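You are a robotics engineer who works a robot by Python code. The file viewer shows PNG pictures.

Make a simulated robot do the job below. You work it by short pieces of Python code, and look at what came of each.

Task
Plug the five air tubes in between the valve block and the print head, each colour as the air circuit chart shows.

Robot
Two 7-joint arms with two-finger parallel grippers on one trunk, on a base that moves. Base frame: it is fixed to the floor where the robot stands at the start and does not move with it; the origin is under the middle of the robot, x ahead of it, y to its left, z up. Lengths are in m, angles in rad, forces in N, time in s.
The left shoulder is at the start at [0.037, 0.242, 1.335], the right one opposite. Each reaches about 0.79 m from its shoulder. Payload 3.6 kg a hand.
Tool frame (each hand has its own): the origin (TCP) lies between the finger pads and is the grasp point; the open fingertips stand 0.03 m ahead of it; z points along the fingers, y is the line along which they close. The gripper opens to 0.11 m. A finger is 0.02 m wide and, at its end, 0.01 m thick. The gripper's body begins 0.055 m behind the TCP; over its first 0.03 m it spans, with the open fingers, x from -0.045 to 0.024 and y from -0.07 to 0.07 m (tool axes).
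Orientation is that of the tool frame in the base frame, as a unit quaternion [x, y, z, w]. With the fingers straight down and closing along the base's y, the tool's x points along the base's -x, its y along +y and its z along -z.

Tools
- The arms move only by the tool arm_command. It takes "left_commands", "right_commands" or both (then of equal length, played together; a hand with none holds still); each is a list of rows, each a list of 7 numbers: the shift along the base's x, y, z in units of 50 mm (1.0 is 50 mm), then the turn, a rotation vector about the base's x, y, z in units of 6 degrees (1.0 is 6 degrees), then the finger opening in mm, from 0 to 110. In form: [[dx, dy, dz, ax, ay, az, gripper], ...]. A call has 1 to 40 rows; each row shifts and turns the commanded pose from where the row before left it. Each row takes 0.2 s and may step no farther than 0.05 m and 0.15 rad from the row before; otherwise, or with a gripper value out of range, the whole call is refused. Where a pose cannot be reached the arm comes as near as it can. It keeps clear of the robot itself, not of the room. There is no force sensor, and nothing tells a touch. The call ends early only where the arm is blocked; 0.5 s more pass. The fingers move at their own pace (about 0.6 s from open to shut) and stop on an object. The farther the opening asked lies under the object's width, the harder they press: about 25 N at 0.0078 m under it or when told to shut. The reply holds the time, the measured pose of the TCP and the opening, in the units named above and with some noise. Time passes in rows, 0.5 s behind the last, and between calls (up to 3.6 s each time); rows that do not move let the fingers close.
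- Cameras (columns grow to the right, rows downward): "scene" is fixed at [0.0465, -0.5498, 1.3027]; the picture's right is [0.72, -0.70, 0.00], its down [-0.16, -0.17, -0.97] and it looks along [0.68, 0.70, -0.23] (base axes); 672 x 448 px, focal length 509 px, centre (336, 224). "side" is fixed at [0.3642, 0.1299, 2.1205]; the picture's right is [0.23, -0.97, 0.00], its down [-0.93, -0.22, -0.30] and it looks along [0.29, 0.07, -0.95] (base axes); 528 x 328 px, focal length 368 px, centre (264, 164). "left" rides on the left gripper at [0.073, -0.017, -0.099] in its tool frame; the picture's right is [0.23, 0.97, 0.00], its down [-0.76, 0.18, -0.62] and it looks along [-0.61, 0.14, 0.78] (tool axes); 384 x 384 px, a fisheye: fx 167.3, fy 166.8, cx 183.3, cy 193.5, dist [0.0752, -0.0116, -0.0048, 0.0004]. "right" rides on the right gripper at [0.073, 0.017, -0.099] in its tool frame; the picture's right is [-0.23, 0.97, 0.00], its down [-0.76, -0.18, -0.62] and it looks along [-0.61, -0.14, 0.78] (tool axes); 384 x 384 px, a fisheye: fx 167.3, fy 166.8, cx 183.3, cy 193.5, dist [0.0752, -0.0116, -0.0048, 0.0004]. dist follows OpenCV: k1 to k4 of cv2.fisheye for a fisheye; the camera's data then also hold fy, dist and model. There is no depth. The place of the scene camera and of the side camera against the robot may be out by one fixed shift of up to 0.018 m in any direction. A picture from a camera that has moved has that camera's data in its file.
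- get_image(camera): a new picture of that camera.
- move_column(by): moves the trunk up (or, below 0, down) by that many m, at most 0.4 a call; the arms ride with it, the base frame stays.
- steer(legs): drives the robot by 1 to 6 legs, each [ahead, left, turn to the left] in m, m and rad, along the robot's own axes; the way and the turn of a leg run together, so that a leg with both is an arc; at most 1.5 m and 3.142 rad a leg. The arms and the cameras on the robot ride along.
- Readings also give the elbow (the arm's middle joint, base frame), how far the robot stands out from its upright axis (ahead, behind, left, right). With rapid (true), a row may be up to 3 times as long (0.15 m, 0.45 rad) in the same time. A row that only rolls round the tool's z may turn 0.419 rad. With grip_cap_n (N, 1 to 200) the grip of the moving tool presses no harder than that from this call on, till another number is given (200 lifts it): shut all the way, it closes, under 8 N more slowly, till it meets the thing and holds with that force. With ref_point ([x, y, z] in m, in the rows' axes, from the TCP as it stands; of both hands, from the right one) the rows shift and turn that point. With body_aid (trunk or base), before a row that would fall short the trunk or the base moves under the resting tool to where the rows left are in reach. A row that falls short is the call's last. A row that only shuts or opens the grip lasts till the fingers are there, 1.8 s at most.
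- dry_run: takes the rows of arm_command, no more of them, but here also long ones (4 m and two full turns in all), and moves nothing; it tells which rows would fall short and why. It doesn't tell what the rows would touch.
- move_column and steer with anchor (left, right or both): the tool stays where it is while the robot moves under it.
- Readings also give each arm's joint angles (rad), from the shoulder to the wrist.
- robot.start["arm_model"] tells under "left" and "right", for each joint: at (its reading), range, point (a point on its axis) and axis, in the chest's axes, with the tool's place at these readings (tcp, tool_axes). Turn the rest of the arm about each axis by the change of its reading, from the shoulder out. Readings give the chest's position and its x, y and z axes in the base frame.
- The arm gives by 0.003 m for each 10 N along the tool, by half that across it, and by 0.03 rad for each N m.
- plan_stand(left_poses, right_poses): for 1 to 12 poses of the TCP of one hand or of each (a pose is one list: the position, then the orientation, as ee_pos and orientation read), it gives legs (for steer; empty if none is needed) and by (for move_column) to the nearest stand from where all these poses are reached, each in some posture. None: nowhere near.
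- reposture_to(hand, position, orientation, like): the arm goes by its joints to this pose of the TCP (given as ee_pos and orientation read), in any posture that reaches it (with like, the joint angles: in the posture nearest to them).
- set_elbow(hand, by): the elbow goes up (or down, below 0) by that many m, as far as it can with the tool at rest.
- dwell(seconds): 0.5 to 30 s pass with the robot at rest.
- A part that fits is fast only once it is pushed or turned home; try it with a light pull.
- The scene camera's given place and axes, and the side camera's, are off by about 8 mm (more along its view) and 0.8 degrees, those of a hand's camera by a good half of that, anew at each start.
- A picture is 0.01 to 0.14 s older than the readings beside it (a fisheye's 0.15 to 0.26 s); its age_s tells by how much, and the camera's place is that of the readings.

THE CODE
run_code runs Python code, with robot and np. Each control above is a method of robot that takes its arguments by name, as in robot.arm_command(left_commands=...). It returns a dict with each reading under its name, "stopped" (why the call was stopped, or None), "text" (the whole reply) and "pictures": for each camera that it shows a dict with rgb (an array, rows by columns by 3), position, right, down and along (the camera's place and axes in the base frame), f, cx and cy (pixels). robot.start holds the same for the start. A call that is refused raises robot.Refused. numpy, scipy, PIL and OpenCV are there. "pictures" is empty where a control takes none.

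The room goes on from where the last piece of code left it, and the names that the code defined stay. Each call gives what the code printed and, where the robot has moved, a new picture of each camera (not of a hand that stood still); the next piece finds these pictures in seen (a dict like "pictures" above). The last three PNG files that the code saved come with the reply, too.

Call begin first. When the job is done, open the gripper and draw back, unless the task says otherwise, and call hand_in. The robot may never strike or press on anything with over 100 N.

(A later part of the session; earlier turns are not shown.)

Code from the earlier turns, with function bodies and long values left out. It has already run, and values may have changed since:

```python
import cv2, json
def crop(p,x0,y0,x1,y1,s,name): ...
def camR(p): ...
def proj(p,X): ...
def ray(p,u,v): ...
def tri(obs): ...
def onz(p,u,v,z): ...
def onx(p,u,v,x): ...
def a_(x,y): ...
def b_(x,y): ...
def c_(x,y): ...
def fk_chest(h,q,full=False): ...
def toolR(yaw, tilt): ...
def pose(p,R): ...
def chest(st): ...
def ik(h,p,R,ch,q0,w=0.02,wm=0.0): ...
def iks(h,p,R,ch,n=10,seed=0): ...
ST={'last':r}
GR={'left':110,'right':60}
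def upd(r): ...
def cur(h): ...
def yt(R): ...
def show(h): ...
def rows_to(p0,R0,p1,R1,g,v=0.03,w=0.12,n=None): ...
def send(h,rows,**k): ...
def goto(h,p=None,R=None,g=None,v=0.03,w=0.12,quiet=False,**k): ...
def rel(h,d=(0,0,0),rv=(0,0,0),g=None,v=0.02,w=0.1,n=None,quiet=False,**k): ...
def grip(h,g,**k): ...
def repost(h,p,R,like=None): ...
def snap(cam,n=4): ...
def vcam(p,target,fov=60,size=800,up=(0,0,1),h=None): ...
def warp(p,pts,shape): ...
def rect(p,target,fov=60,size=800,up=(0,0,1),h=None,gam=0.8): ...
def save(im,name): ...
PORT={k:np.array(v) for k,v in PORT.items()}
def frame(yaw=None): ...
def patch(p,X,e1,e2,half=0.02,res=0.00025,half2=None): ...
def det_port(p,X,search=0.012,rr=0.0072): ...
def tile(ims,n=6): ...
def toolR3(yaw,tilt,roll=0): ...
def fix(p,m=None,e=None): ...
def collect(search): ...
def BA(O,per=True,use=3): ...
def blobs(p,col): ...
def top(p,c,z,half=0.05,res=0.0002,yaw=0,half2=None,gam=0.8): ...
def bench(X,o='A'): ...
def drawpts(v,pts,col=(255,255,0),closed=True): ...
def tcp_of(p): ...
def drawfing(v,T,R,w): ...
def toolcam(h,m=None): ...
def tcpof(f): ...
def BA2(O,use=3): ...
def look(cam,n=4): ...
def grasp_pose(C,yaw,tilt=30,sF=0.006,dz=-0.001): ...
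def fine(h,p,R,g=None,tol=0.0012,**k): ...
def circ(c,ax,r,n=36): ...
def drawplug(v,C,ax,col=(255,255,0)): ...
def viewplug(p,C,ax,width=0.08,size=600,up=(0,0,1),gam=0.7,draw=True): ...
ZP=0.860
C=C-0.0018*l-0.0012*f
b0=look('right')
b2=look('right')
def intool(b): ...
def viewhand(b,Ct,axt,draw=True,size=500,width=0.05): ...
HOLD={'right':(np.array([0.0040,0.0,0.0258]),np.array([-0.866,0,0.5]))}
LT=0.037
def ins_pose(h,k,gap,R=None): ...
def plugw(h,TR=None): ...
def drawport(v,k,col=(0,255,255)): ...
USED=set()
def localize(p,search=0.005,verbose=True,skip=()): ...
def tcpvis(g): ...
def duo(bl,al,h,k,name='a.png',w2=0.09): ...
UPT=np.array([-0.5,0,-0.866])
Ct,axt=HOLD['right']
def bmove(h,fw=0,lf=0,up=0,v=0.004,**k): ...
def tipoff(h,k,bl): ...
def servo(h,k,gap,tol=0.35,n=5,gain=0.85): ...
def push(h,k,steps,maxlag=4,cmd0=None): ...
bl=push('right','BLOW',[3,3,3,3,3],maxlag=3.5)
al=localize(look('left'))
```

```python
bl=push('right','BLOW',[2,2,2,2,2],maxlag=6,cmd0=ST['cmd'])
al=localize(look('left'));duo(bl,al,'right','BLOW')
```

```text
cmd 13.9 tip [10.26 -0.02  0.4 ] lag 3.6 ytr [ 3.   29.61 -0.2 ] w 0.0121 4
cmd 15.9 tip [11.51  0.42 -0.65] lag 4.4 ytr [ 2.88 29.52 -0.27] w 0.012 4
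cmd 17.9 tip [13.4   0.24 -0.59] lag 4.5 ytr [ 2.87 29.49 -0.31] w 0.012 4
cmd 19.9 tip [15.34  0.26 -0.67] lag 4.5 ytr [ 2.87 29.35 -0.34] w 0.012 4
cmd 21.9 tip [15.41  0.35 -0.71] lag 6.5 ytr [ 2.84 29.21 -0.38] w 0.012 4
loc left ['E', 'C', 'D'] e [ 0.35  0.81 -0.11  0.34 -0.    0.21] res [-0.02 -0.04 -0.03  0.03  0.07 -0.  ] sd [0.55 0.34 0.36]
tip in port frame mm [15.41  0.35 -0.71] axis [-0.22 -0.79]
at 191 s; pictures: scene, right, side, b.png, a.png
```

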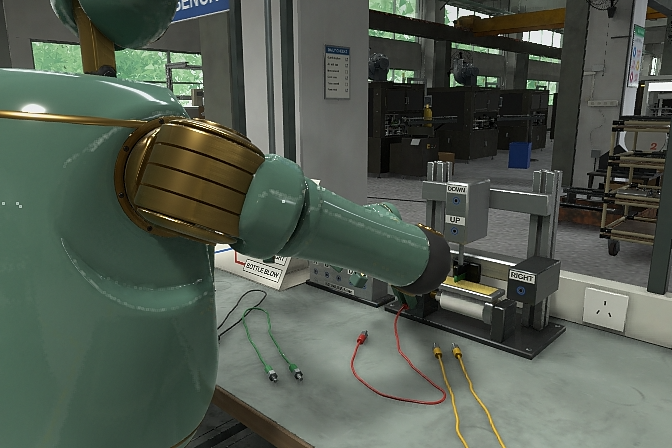

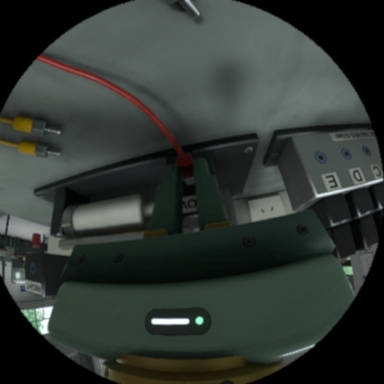

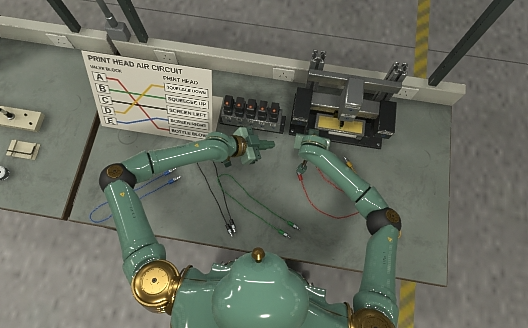

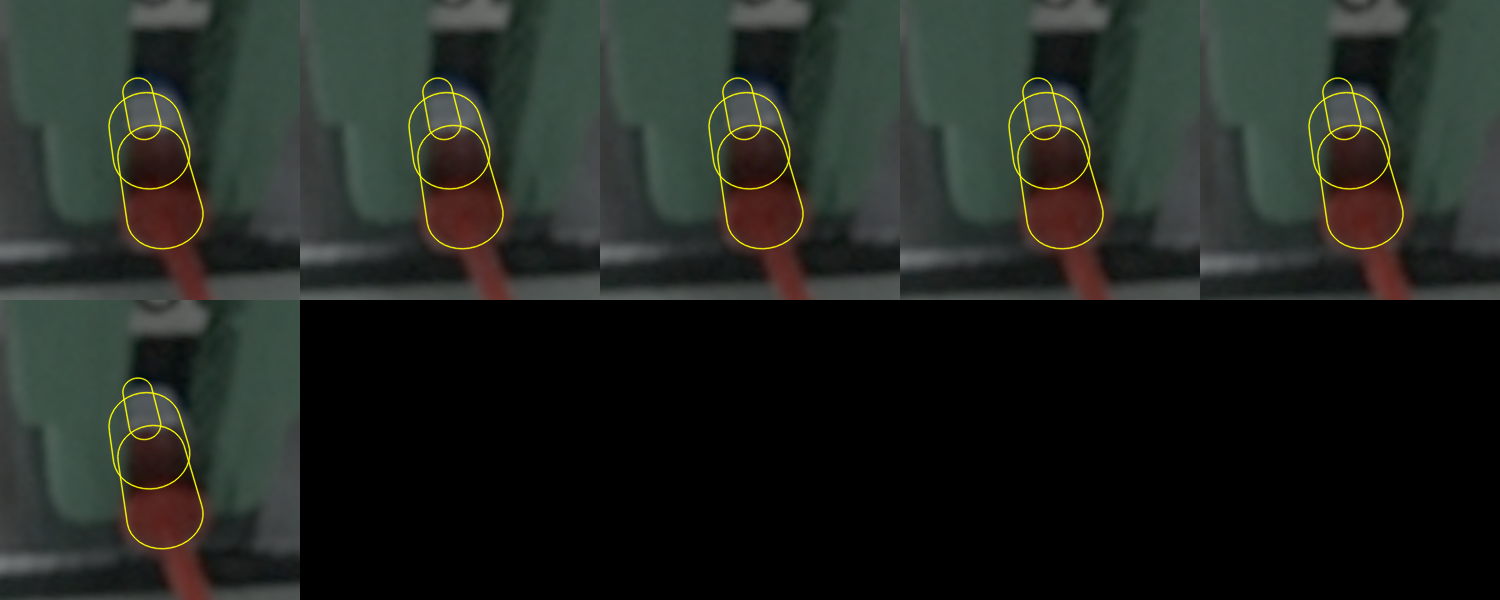

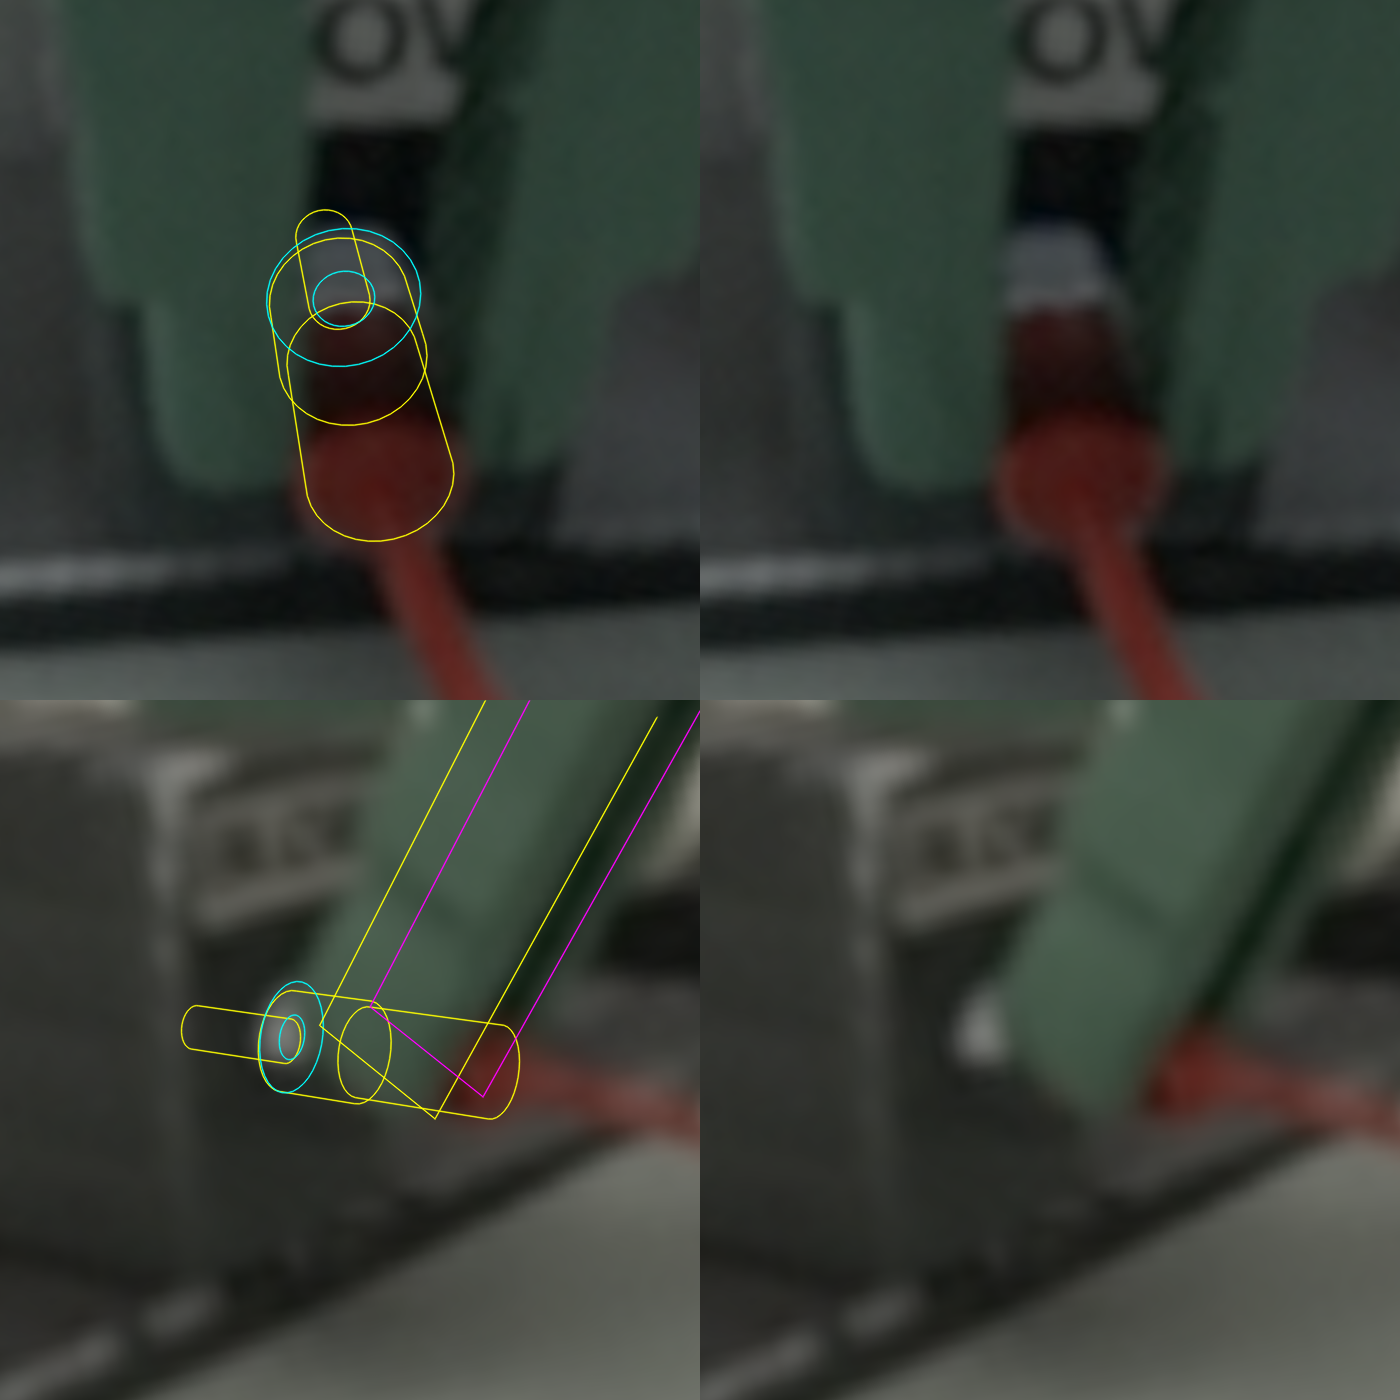

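```python
bl=push('right','BLOW',[1,-4,-3.5,-2,-2,-1.5],maxlag=8,cmd0=ST['cmd'])
```

```text
cmd 22.9 tip [15.49  0.57 -0.88] lag 7.4 ytr [ 2.75 28.99 -0.41] w 0.012 4
cmd 18.9 tip [15.48  0.4  -0.63] lag 3.4 ytr [ 2.76 29.51 -0.38] w 0.012 3
cmd 15.4 tip [15.39  0.48 -0.7 ] lag -0.0 ytr [ 2.75 29.94 -0.25] w 0.0121 4
cmd 13.4 tip [15.37  0.36 -0.53] lag -2.0 ytr [ 2.86 30.27 -0.21] w 0.0121 4
cmd 11.4 tip [15.1   0.23 -0.46] lag -3.7 ytr [ 2.91 30.32 -0.17] w 0.0121 4
cmd 9.9 tip [12.89  0.38 -0.52] lag -3.0 ytr [ 2.85 30.36 -0.21] w 0.0121 4
at 202 s; pictures: scene, right, side, b.png
```

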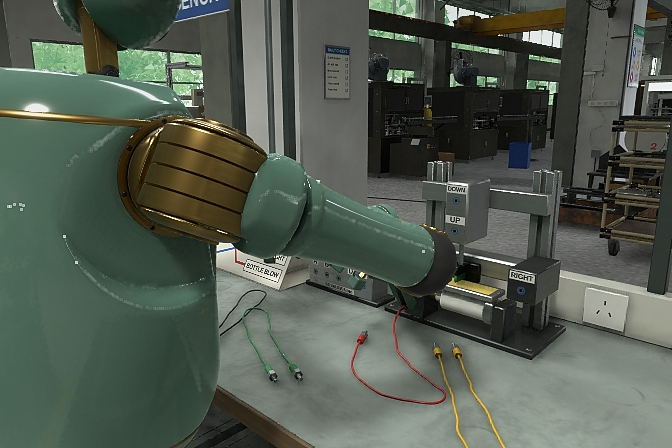

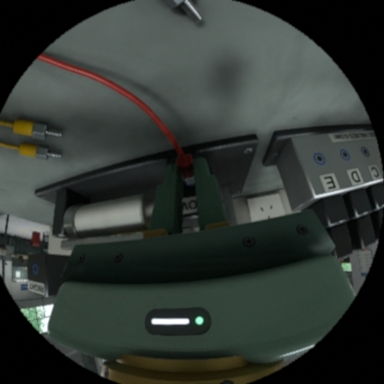

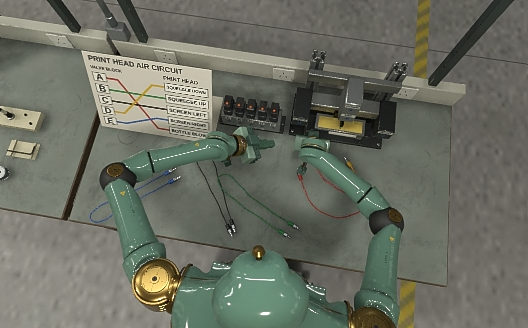

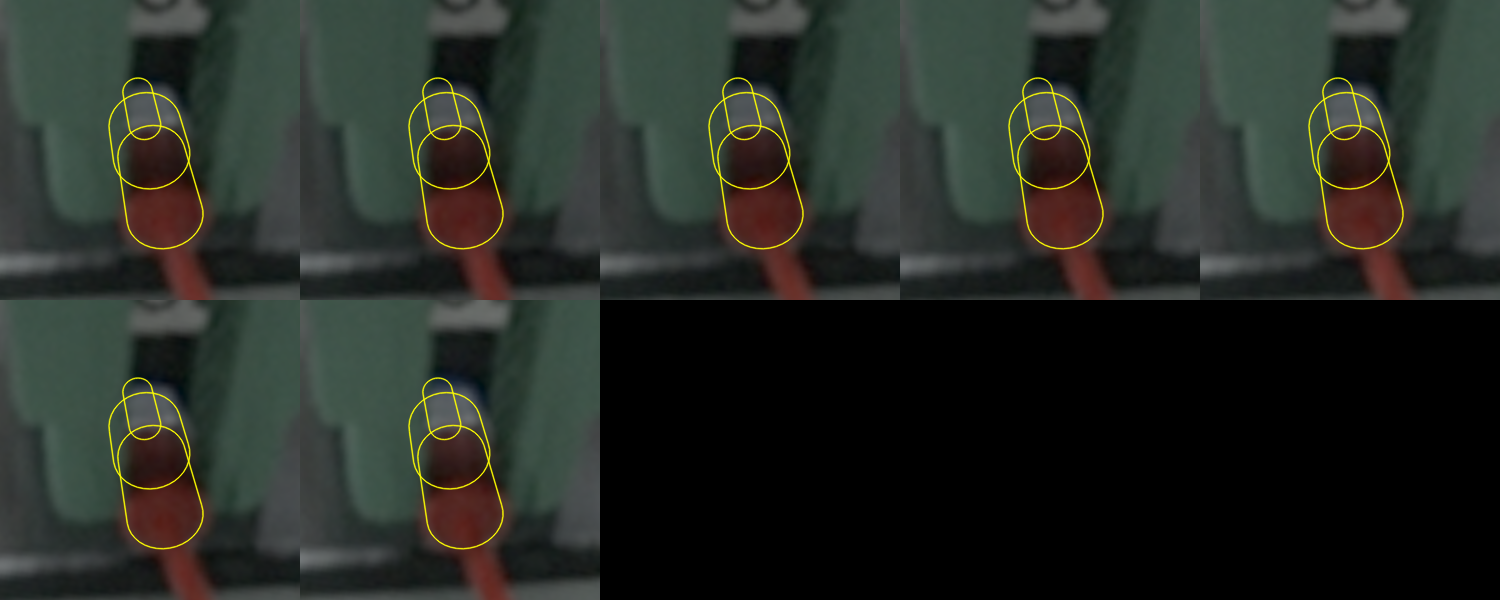

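```python
bl=push('right','BLOW',[5,5,3,1.5,1.5,-5,-4.5],maxlag=11,cmd0=ST['cmd'])
```

```text
cmd 14.9 tip [12.46  0.33 -0.57] lag 2.4 ytr [ 2.79 29.81 -0.2 ] w 0.0121 3
cmd 19.9 tip [14.27  0.38 -0.77] lag 5.6 ytr [ 2.76 29.52 -0.26] w 0.0121 4
cmd 22.9 tip [15.41  0.45 -1.01] lag 7.5 ytr [ 2.73 29.32 -0.4 ] w 0.0121 4
cmd 24.4 tip [15.37  0.5  -1.01] lag 9.0 ytr [ 2.79 29.17 -0.41] w 0.0121 4
cmd 25.9 tip [15.53  0.59 -1.26] lag 10.3 ytr [ 2.62 28.61 -0.45] w 0.0121 4
cmd 20.9 tip [15.59  0.52 -1.02] lag 5.3 ytr [ 2.83 29.17 -0.33] w 0.0121 4
cmd 16.4 tip [15.46  0.43 -0.98] lag 0.9 ytr [ 2.85 29.62 -0.25] w 0.0121 4
at 215 s; pictures: scene, right, side, b.png
```

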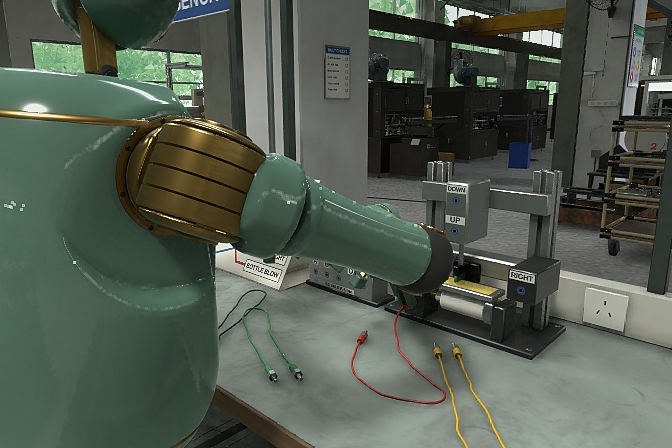

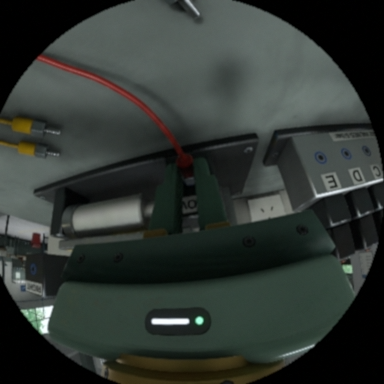

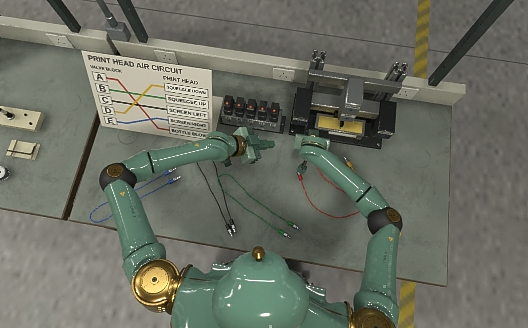

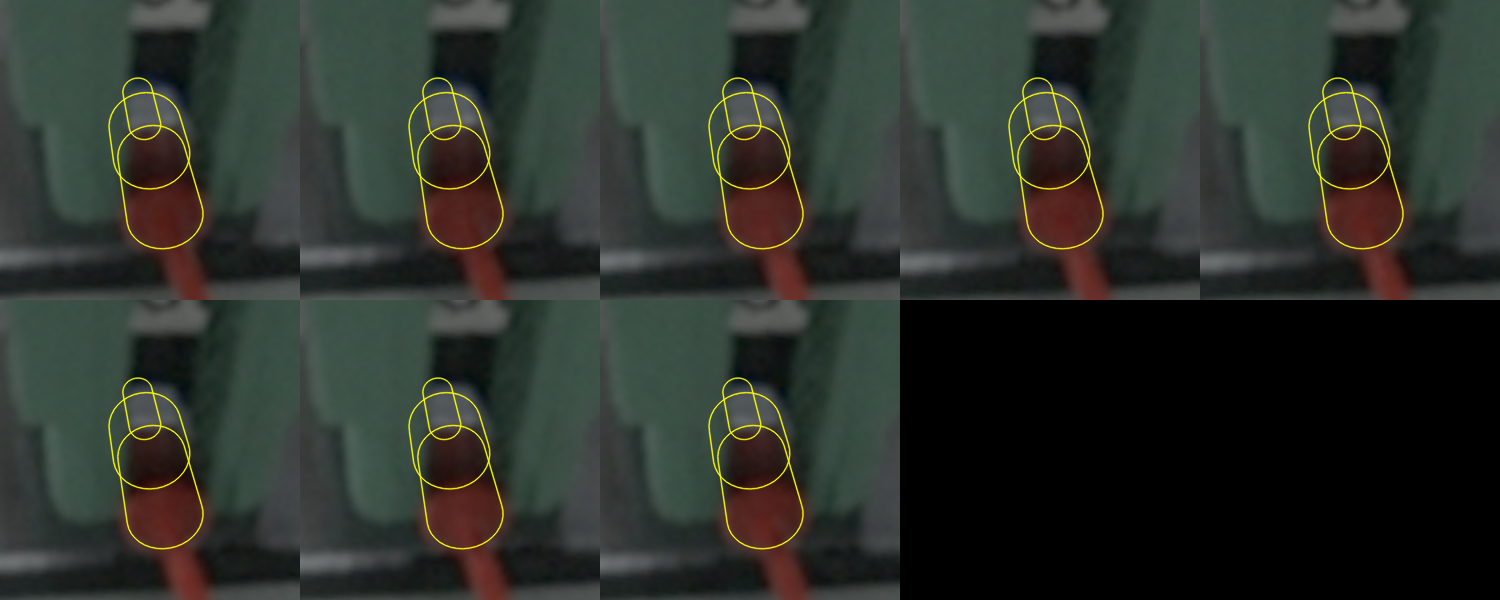

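```python
def release(h,k,g=24):
    grip(h,g,quiet=True);rel(h,n=1,quiet=True)
    bmove(h,-8,0,16,v=0.006);bmove(h,-25,0,35,v=0.015);USED.add(k)
def seated(p,k,size=600,width=0.07,draw=True):
    n,l,u=frame();return viewplug(p,PORT[k]-0.022*n,n,width,size,draw=draw)['rgb']
release('right','BLOW')
goto('right',(0.72,-0.05,1.02),toolR(20,30),26)
goto('left',(0.80,0.14,0.96),toolR(-60,45),0)
al=localize(look('left',6));bl=localize(look('right'))
save(tile([seated(p,'BLOW',draw=d) for p in(al,bl) for d in(True,False)],2),'a.png')
```

```text
!! off by [-0.0051 -0.0009  0.0017]
time_s: 219.6
left_ee_pos: [0.7627, 0.207, 0.9781]
left_orientation: [0.443, 0.77, -0.231, 0.398]
left_grip_width: 0.0
left_joint angles: [1.412, 0.806, -1.681, 1.756, 1.569, -0.414, -0.052]
left_elbow: [0.5087, 0.5572, 1.1684]
right_ee_pos: [0.7149, -0.0509, 1.0217]
right_orientation: [-0.168, 0.95, 0.044, 0.258]
right_grip_width: 0.0261
right_joint angles: [1.276, 0.824, -1.251, 2.105, 1.435, -1
right [ 0.7149 -0.0509  1.0217] yaw,tilt,roll 20.01 30.36 -0.18 grip 0.0261 q [ 1.28  0.82 -1.25  2.1   1.44 -1.65  1.38] elb [ 0.5  -0.34  1.15]
left [0.8009 0.1396 0.9601] yaw,tilt,roll -60.27 45.12 -0.2 grip 0.0 q [ 1.48  0.5  -1.71  1.48  1.62 -0.62  0.09] elb [0.57 0.48 1.17]
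loc left ['E', 'LEFT', 'D'] e [ 0.52 -1.4  -1.21  0.69  0.25 -0.22] res [-0.12  0.05  0.02 -0.1   0.08  0.  ] sd [0.28 0.27 0.3 ]
loc right ['LEFT', 'RIGHT'] e [ 0.31  0.61 -0.97  0.52  0.4   0.16] res [-0.02  0.02  0.03 -0.04] sd [0.43 0.52 0.47]
at 226 s; pictures: scene, right, left, side, a.png
```

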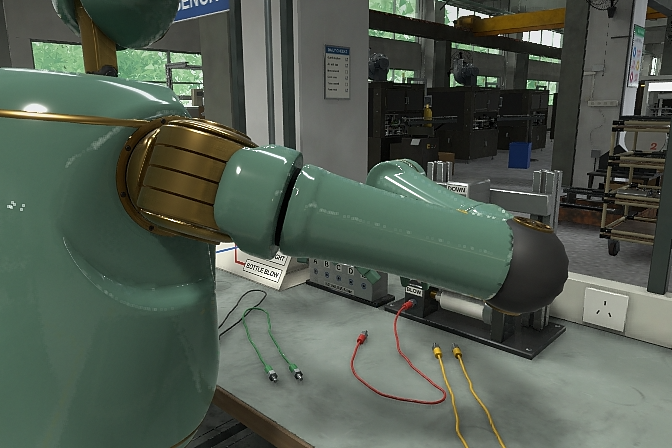

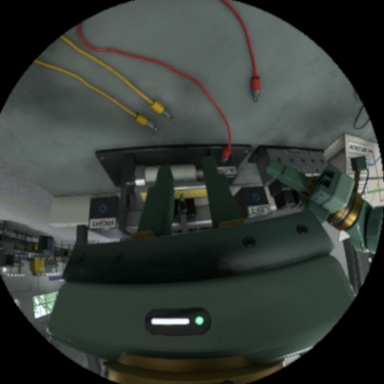

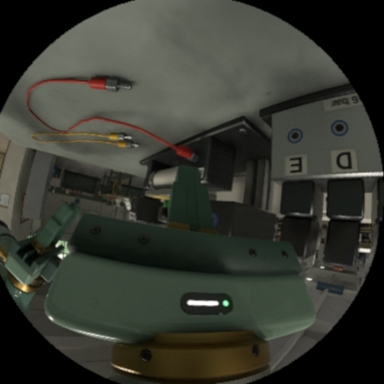

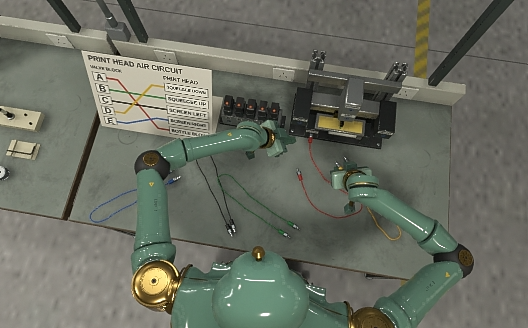

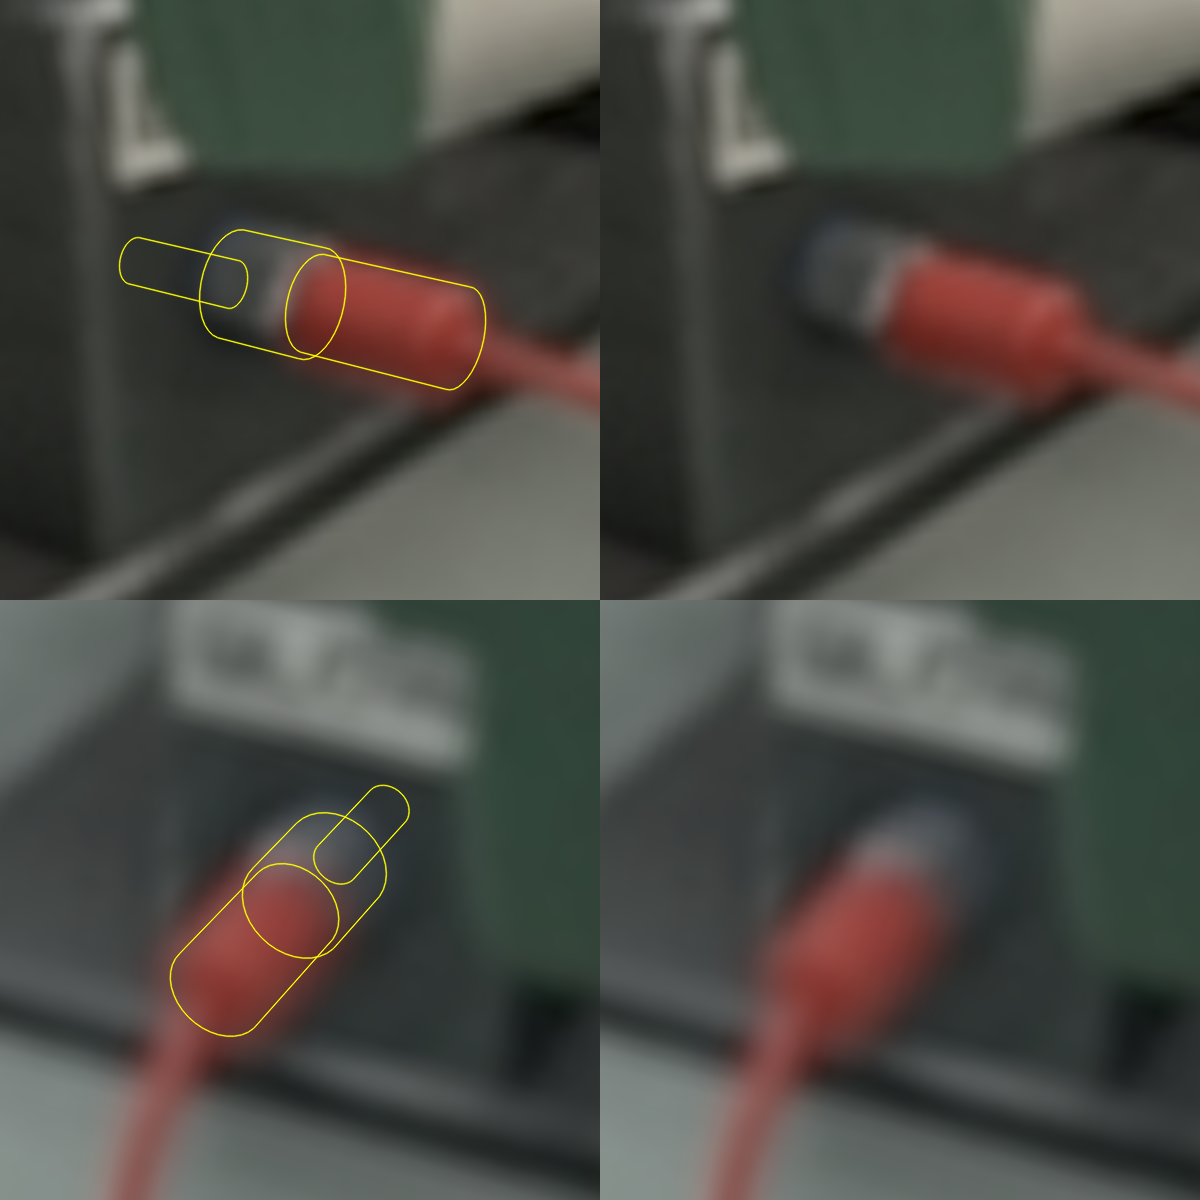

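```python
from scipy.optimize import minimize
def colmap(im,col):
    im=im.astype(np.float32);R,G,B=im[...,0],im[...,1],im[...,2];s=R+G+B+25
    if col=='red':return np.clip(((R-G)/s+0.03)/0.22,0,1)
    if col=='yellow':return np.clip((((R+G)/2-B)/s-0.04)/0.17,0,1)
    if col=='green':return np.clip(((G-(R+B)/2)/s-0.03)/0.17,0,1)
    if col=='blue':return np.clip(((B-(R+G)/2)/s+0.02)/0.17,0,1)
    if col=='black':
        L=s/3;bg=np.percentile(L,70);return np.clip((0.75*bg-L)/(0.3*bg),0,1)
def render(v,C,ax,tube=0.012):
    m=np.zeros((v['h']*2,v['w']*2),np.uint8)
    for a,b,r in[(-0.010,0.010,0.0064),(-0.010-tube,-0.010,0.0021)]:
        uv=proj(v,np.r_[circ(C+a*ax,ax,r,20),circ(C+b*ax,ax,r,20)]).astype(np.float32)*2+0.5
        cv2.fillConvexPoly(m,np.round(cv2.convexHull(uv)*16).astype(np.int32),255,cv2.LINE_AA,4)
    return cv2.GaussianBlur(cv2.resize(m,(v['w'],v['h']),interpolation=cv2.INTER_AREA).astype(np.float32)/255,(0,0),2.5)
def fitplug(p,C,yaw,col,z=None,wide=True,fityaw=True):
    C=np.array([C[0],C[1],ZP if z is None else z])
    for it in range(2):
        v=rect(p,C,2*np.degrees(np.arctan(0.03/np.linalg.norm(C-p['position']))),200,gam=1);cm=colmap(v['rgb'],col)
        if it==0 and wide:
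            t=render(v,C,frame(yaw)[0])[45:155,45:155];c=cv2.matchTemplate(cm,t,cv2.TM_CCOEFF);i,j=np.unravel_index(c.argmax(),c.shape)
            C=onz(v,100+j-45,100+i-45,C[2]);continue
        W=cv2.dilate((render(v,C,frame(yaw)[0],0.006)>0.5).astype(np.uint8),np.ones((23,23)))>0
        def f(x):
            m=render(v,C+[x[0]/1000,x[1]/1000,0],frame(yaw+x[2]*3*fityaw)[0]);return -np.corrcoef(m[W],cm[W])[0,1]
        s=minimize(f,[0,0,0],method='Nelder-Mead',options=dict(initial_simplex=np.r_[np.zeros((1,3)),np.eye(3)*1.2],xatol=0.03,fatol=1e-5))
        C=C+[s.x[0]/1000,s.x[1]/1000,0];yaw=yaw+s.x[2]*3*fityaw
    print('fit',C,round(yaw,1),'corr',round(-s.fun,3));return C,yaw
Cb,yb=fitplug(b0,C,56.5,'red');T,R=tcpof(b0);print(R.T@(Cb-T),HOLD['right'][0])
def settle(t=1.0):upd(robot.dwell(seconds=t))
def go(h,p=None,R=None,g=None,**k):
    settle(0.5);p0,R0=cur(h);p=p0 if p is None else np.array(p,float);R=R0 if R is None else R;g=GR[h] if g is None else g
    quiet=k.pop('quiet',False);v=k.pop('v',0.025);w=k.pop('w',0.1)
    r=send(h,rows_to(p0,R0,p,R,g,v,w),**k);settle(1.0)
    if np.linalg.norm(cur(h)[0]-p)>0.005:print('!! off by',cur(h)[0]-p)
    if not quiet:show(h)
    return r
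go('right',(0.66,-0.25,1.08),toolR(3,30),26)
go('left',(0.75,0.16,1.0),toolR(0,33),26)
Dn=fix(snap('side',1));save(tile([top(Dn,(0.68,0.15),ZP,half=0.5,res=0.0008,half2=0.3)]),'a.png')
a=look('left');save(top(a,(0.73,0.07),ZP,half=0.08,res=0.0002),'b.png')
```

```text
fit [0.733  0.0296 0.86  ] 56.9 corr 0.981
[0.0054 0.0038 0.0255] [0.0033 0.     0.0276]
right [ 0.6624 -0.2498  1.0796] yaw,tilt,roll 3.12 29.69 0.12 grip 0.0261 q [ 1.27  1.45 -1.09  2.25  1.66 -1.51  1.22] elb [ 0.35 -0.44  1.22]
left [0.7494 0.1596 0.9997] yaw,tilt,roll -0.0 33.13 0.0 grip 0.0257 q [ 1.62  0.37 -1.74  1.81  1.37 -1.63  2.06] elb [0.58 0.44 1.21]
at 236 s; pictures: scene, right, left, side, a.png, b.png
```

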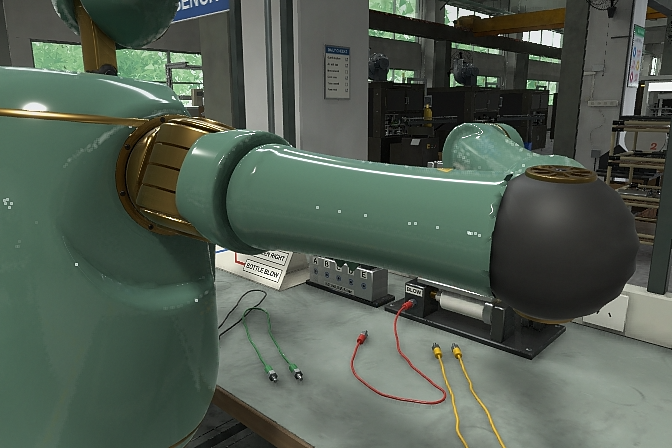

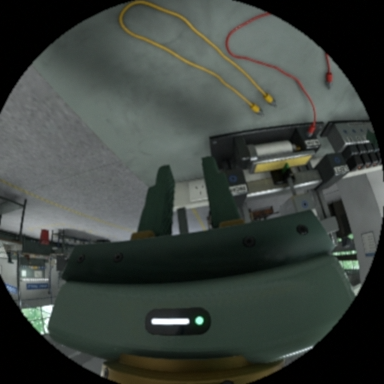

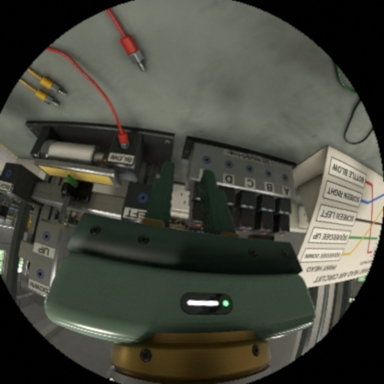

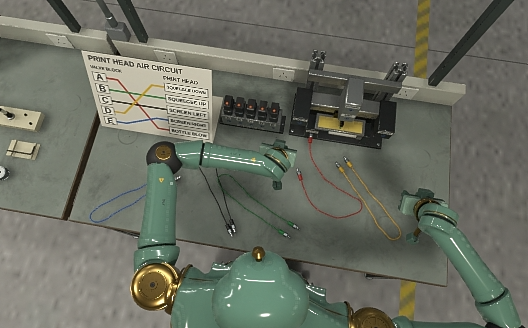

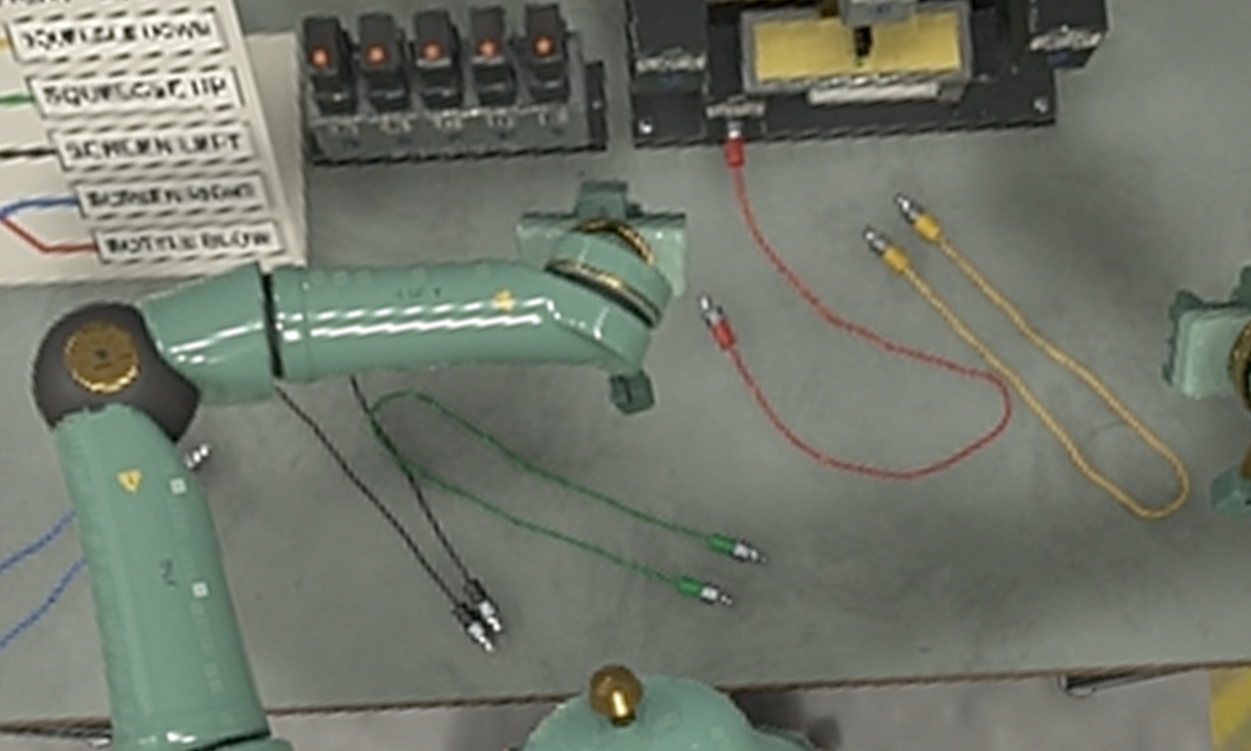

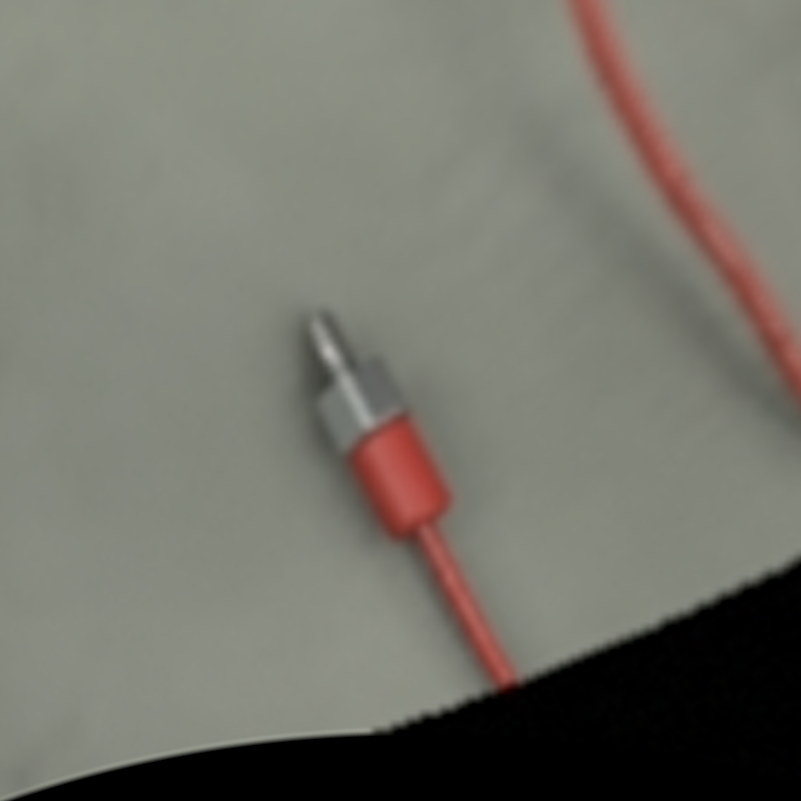

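```python
def hover(h,C,yaw,col,tilt=30,g=26,hi=0.09,wide=True):
    C=np.array([C[0],C[1],ZP]);T,R=grasp_pose(C,yaw,tilt)
    if hi:go(h,T+[0,0,hi],R,g,quiet=True)
    go(h,T+[0,0,0.03],R,g,v=0.015)
    b=look(h);C,yaw=fitplug(b,C,yaw,col,wide=wide)
    save(tile([viewplug(b,C,frame(yaw)[0],0.1,600)['rgb'],top(b,C,ZP,yaw=yaw,half=0.06)],2),'a.png');return C,yaw
C,yaw=hover('left',(0.7144,0.070),27,'red',33)
```

```text
left [0.7006 0.0651 0.9136] yaw,tilt,roll 26.75 32.94 -0.07 grip 0.0257 q [ 1.52 -0.12 -1.92  1.42  1.54 -1.85  2.74] elb [0.58 0.29 1.17]
fit [0.7134 0.0698 0.86  ] 27.3 corr 0.974
at 244 s; pictures: scene, left, side, a.png
```

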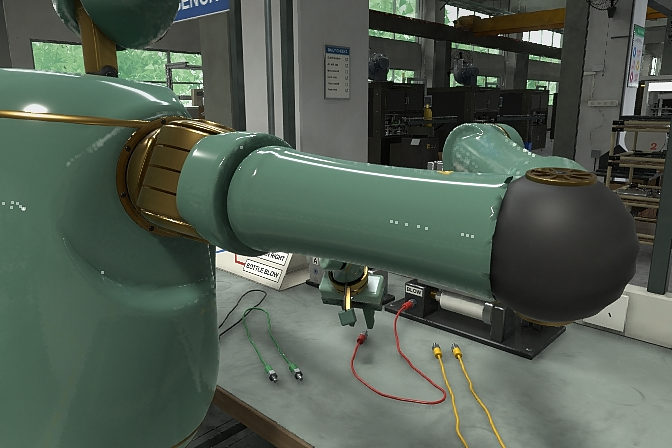

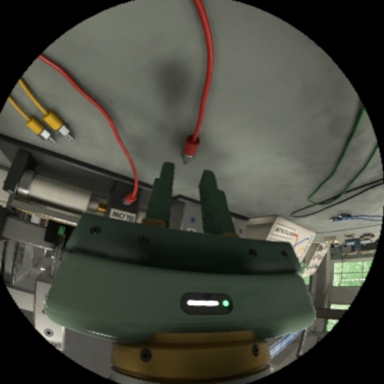

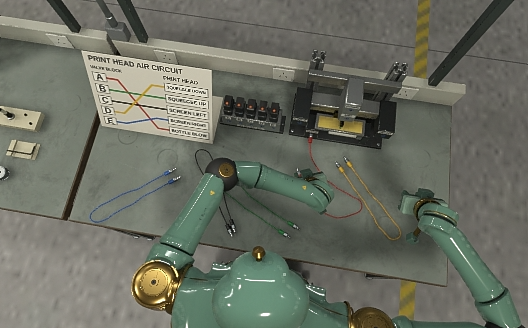

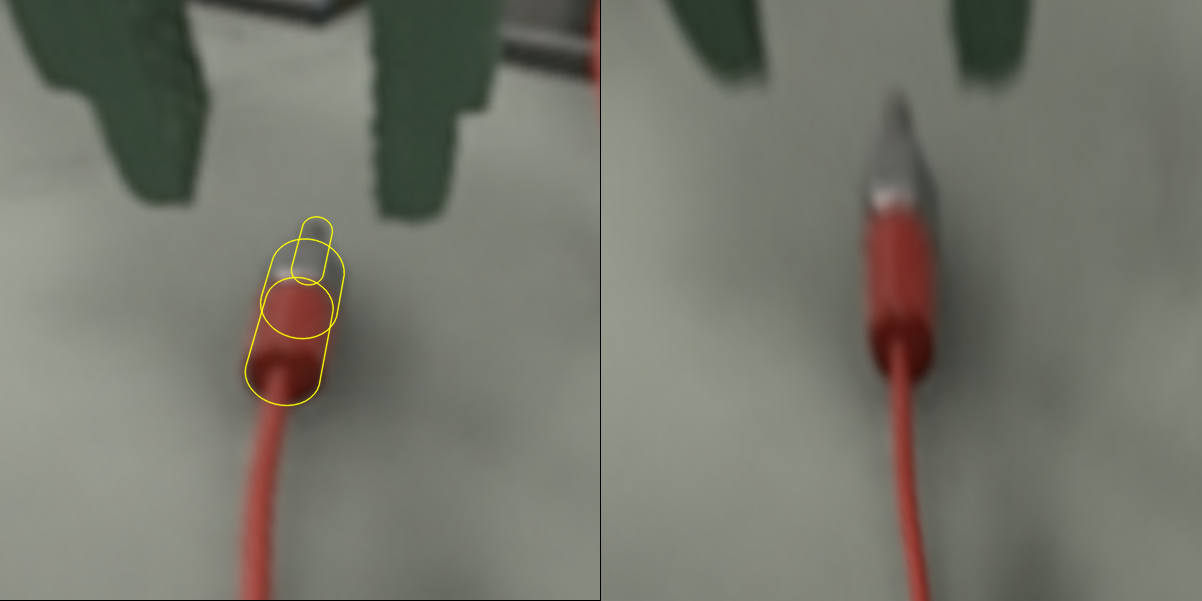

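```python
def est(h,b=None):
    if b is None:settle(0.5);b=fix(dict(robot.get_image(camera=h)['pictures'][h],cam=h))
    T,R=tcpof(b);return (T+cur(h)[0])/2,R
def fithand(b,col,Ct,axt,up_known=True):
    # slide along the axis and sideways, and pitch is kept; height is known from the bench
    tc=intool(b);upt=np.cross(axt,[0,1,0]);upt*=np.sign(-upt[2])
    v=viewplug(tc,Ct-0.012*axt,axt,0.045,200,up=upt,gam=1,draw=False);cm=colmap(v['rgb'],col)
    W=cv2.dilate((render(v,Ct,axt,0.001)>0.5).astype(np.uint8),np.ones((25,25)))>0
    def f(x):return -np.corrcoef(render(v,Ct+axt*x[0]/1000+np.array([0,x[1]/1000,0]),axt,0.004)[W],cm[W])[0,1]
    s=minimize(f,[0,0],method='Nelder-Mead',options=dict(initial_simplex=np.r_[np.zeros((1,2)),np.eye(2)*1.2],xatol=0.03,fatol=1e-5))
    print('inhand fit: along %.2f side %.2f corr %.3f'%(s.x[0],s.x[1],-s.fun));return Ct+axt*s.x[0]/1000
def grab(h,C,yaw,col,tilt=30,dz=-0.001,lift=0.05,sF=0.006):
    T,R=grasp_pose(C,yaw,tilt,sF=sF,dz=dz)
    go(h,T+[0,0,0.008],R,v=0.007,quiet=True)
    e=T-est(h)[0];rel(h,e,v=0.003,quiet=True)
    e=T-est(h)[0];print('err',(e*1000).round(1))
    if np.abs(e).max()>0.0009:rel(h,e*0.8,v=0.003,quiet=True)
    b0=look(h,2);grip(h,0,quiet=True);rel(h,n=2,quiet=True);b1=look(h,3);Tg,Rg=est(h,b1)
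    Ct=Rg.T@(np.array(C)-Tg);axt=Rg.T@frame(yaw)[0];Ct[1]=0;axt[1]=0;axt/=np.linalg.norm(axt)
    print('grasp err',((Tg-T)*1000).round(1),'Ct',Ct,'w',ST['last'][h+'_grip_width'])
    rel(h,(0,0,lift),v=0.008,quiet=True);b2=look(h,4)
    Ct=fithand(b2,col,Ct,axt);HOLD[h]=(Ct,axt);print('hold',Ct,axt,ST['last'][h+'_grip_width']);ST['b']=(b0,b1,b2)
    save(tile([viewhand(b,Ct,axt,d,size=450) for d in(True,False) for b in(b0,b1,b2)],3),'a.png')
print('check on first plug:');fithand(b2,'red',*HOLD['right'])
grab('left',C,yaw,'red',33,dz=-0.0007)
```

```text
check on first plug:
inhand fit: along -0.46 side -0.65 corr 0.899
err [-0.2  0.6 -0.3]
grasp err [ 1.  -0.6  0.5] Ct [0.0054 0.     0.0263] w 0.0122
inhand fit: along -3.90 side -0.37 corr 0.896
hold [0.0086 0.     0.0242] [-0.8401  0.      0.5424] 0.0122
at 256 s; pictures: scene, left, side, a.png
```

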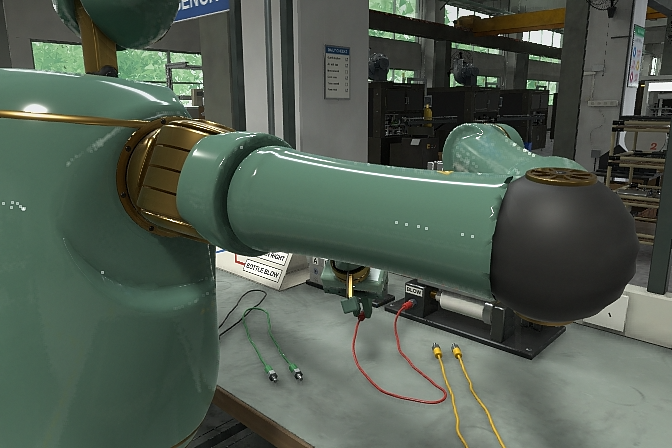

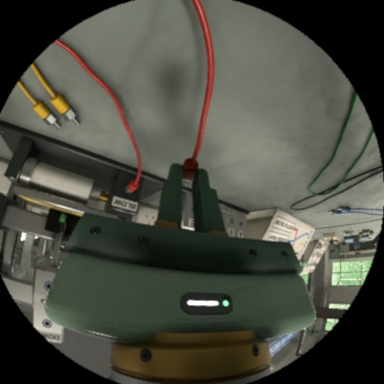

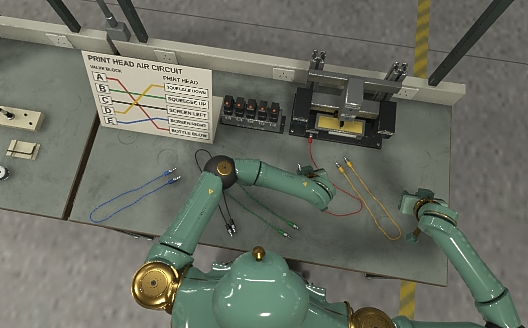

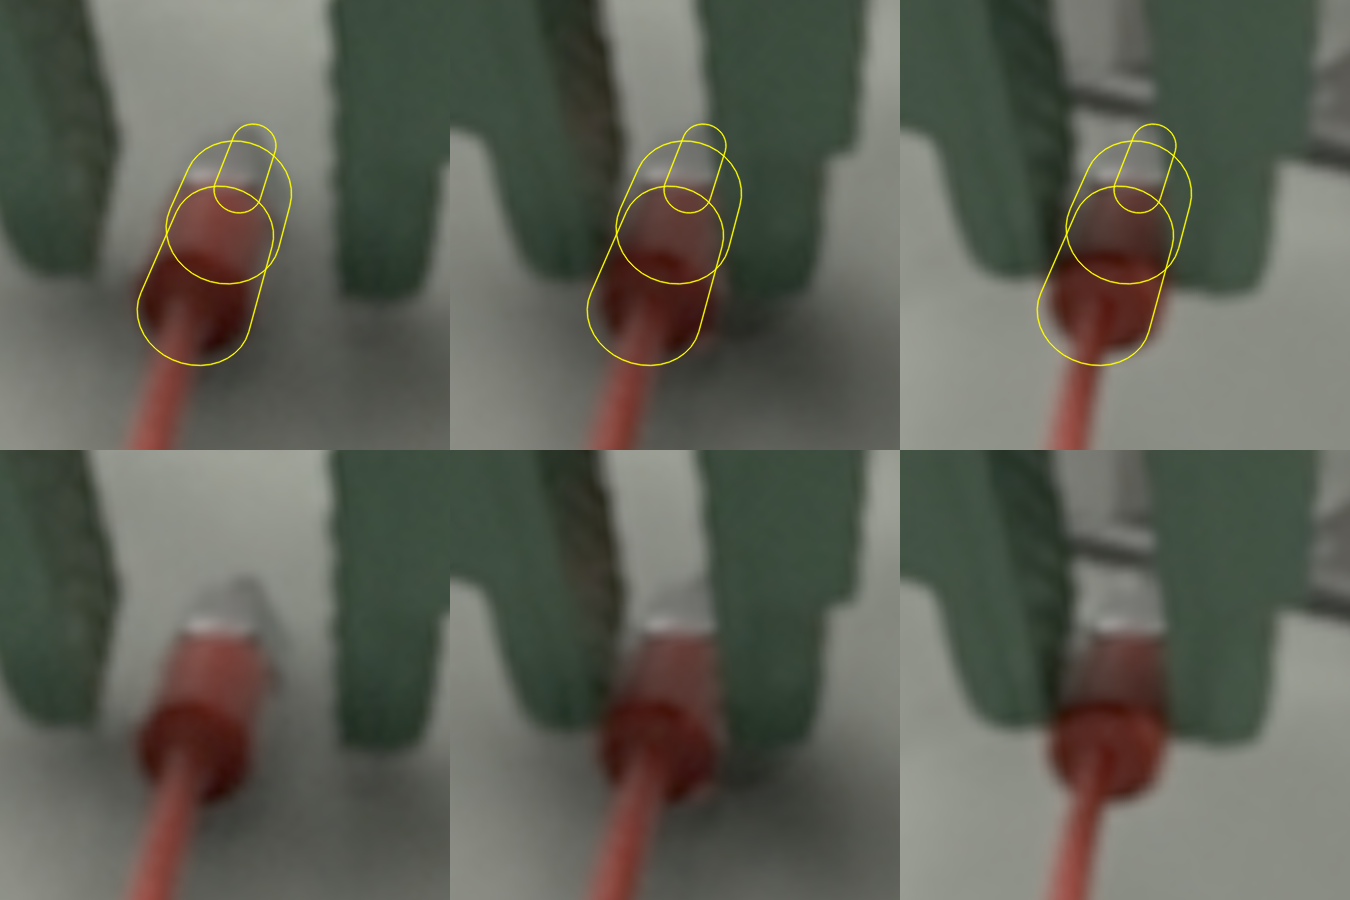

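```python
HOLD['left']=(np.array([0.0058,0,0.0260]),HOLD['left'][1])
T,R=ins_pose('left','A',0.075)
go('left',(0.72,0.15,0.98),toolR(10,33),v=0.02)
go('left',T+[0,0,0.04],R,v=0.02)
T,R=ins_pose('left','A',0.025)
go('left',T,R,v=0.01)
ch=chest(ST['last']);q=np.array(ST['last']['right_joint angles'])
for p,a in[((0.74,0.15,0.99),(55,50)),((0.76,0.19,0.98),(55,50)),((0.76,0.19,0.98),(65,50))]:print(ik('right',p,toolR(*a),ch,q))
```

```text
left [0.718  0.1501 0.9805] yaw,tilt,roll 10.32 33.1 -0.31 grip 0.0122 q [ 1.65  0.28 -1.83  1.85  1.44 -1.76  2.41] elb [0.59 0.41 1.22]
left [0.7353 0.3578 0.9631] yaw,tilt,roll 2.86 32.88 -0.01 grip 0.0122 q [ 1.59  0.95 -1.84  2.03  1.15 -1.32  1.76] elb [0.49 0.59 1.21]
left [0.7789 0.3576 0.9199] yaw,tilt,roll 2.86 32.88 -0.01 grip 0.0122 q [ 1.54  0.83 -1.87  1.79  1.09 -1.16  1.66] elb [0.51 0.56 1.19]
(array([ 1.1505,  0.4191, -1.2937,  1.7703,  1.0858, -1.0169,  0.653 ]), np.float64(1.640609645096431e-06), np.float64(0.7430090228175352), array([ 0.5414, -0.2338,  1.0877]))
(array([ 1.1782,  0.2802, -1.3261,  1.5903,  1.0694, -0.966 ,  0.6195]), np.float64(1.943864496964331e-06), np.float64(0.6816498028431751), array([ 0.5548, -0.1916,  1.0888]))
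(array([ 1.166 ,  0.2807, -1.2723,  1.5179,  1.3151, -0.932 ,  0.2465]), np.float64(2.634814015518858e-06), np.float64(0.6821597359740816), array([ 0.5536, -0.1922,  1.0868]))
at 266 s; pictures: scene, left, side
```

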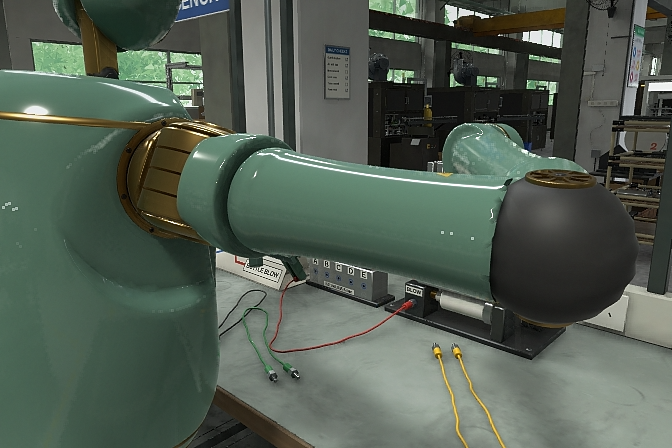

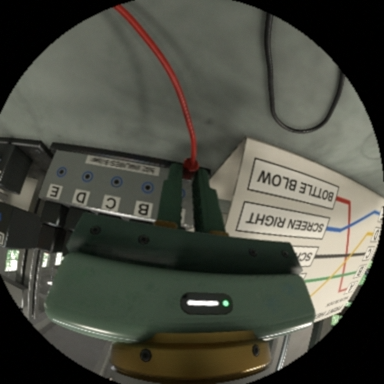

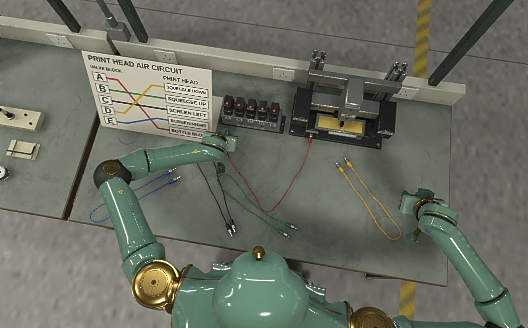

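```python
go('right',(0.72,0.08,1.02),toolR(45,40),0,quiet=True)
go('right',(0.775,0.24,0.965),toolR(62,48),0)
bl=localize(look('left'));al=localize(look('right',6));duo(bl,al,'left','A')
```

```text
right [0.776  0.2428 0.9616] yaw,tilt,roll 61.86 47.84 -0.06 grip 0.0 q [ 1.15  0.08 -1.27  1.28  1.22 -0.94  0.27] elb [ 0.56 -0.13  1.08]
loc left ['E', 'B', 'C', 'D'] e [-0.82 -0.06  0.39  0.16 -0.05 -0.48] res [-0.11 -0.04 -0.04  0.07  0.12 -0.04  0.01  0.01] sd [0.55 0.35 0.36]
loc right ['E', 'B', 'C', 'D'] e [ 0.57 -0.93  0.88  0.17 -0.31 -0.39] res [-0.03  0.01 -0.01  0.04  0.01 -0.    0.01 -0.02] sd [0.47 0.32 0.35]
tip in port frame mm [-26.61  -1.31  -2.22] axis [-0.26  0.02]
at 280 s; pictures: scene, right, side, a.png
```

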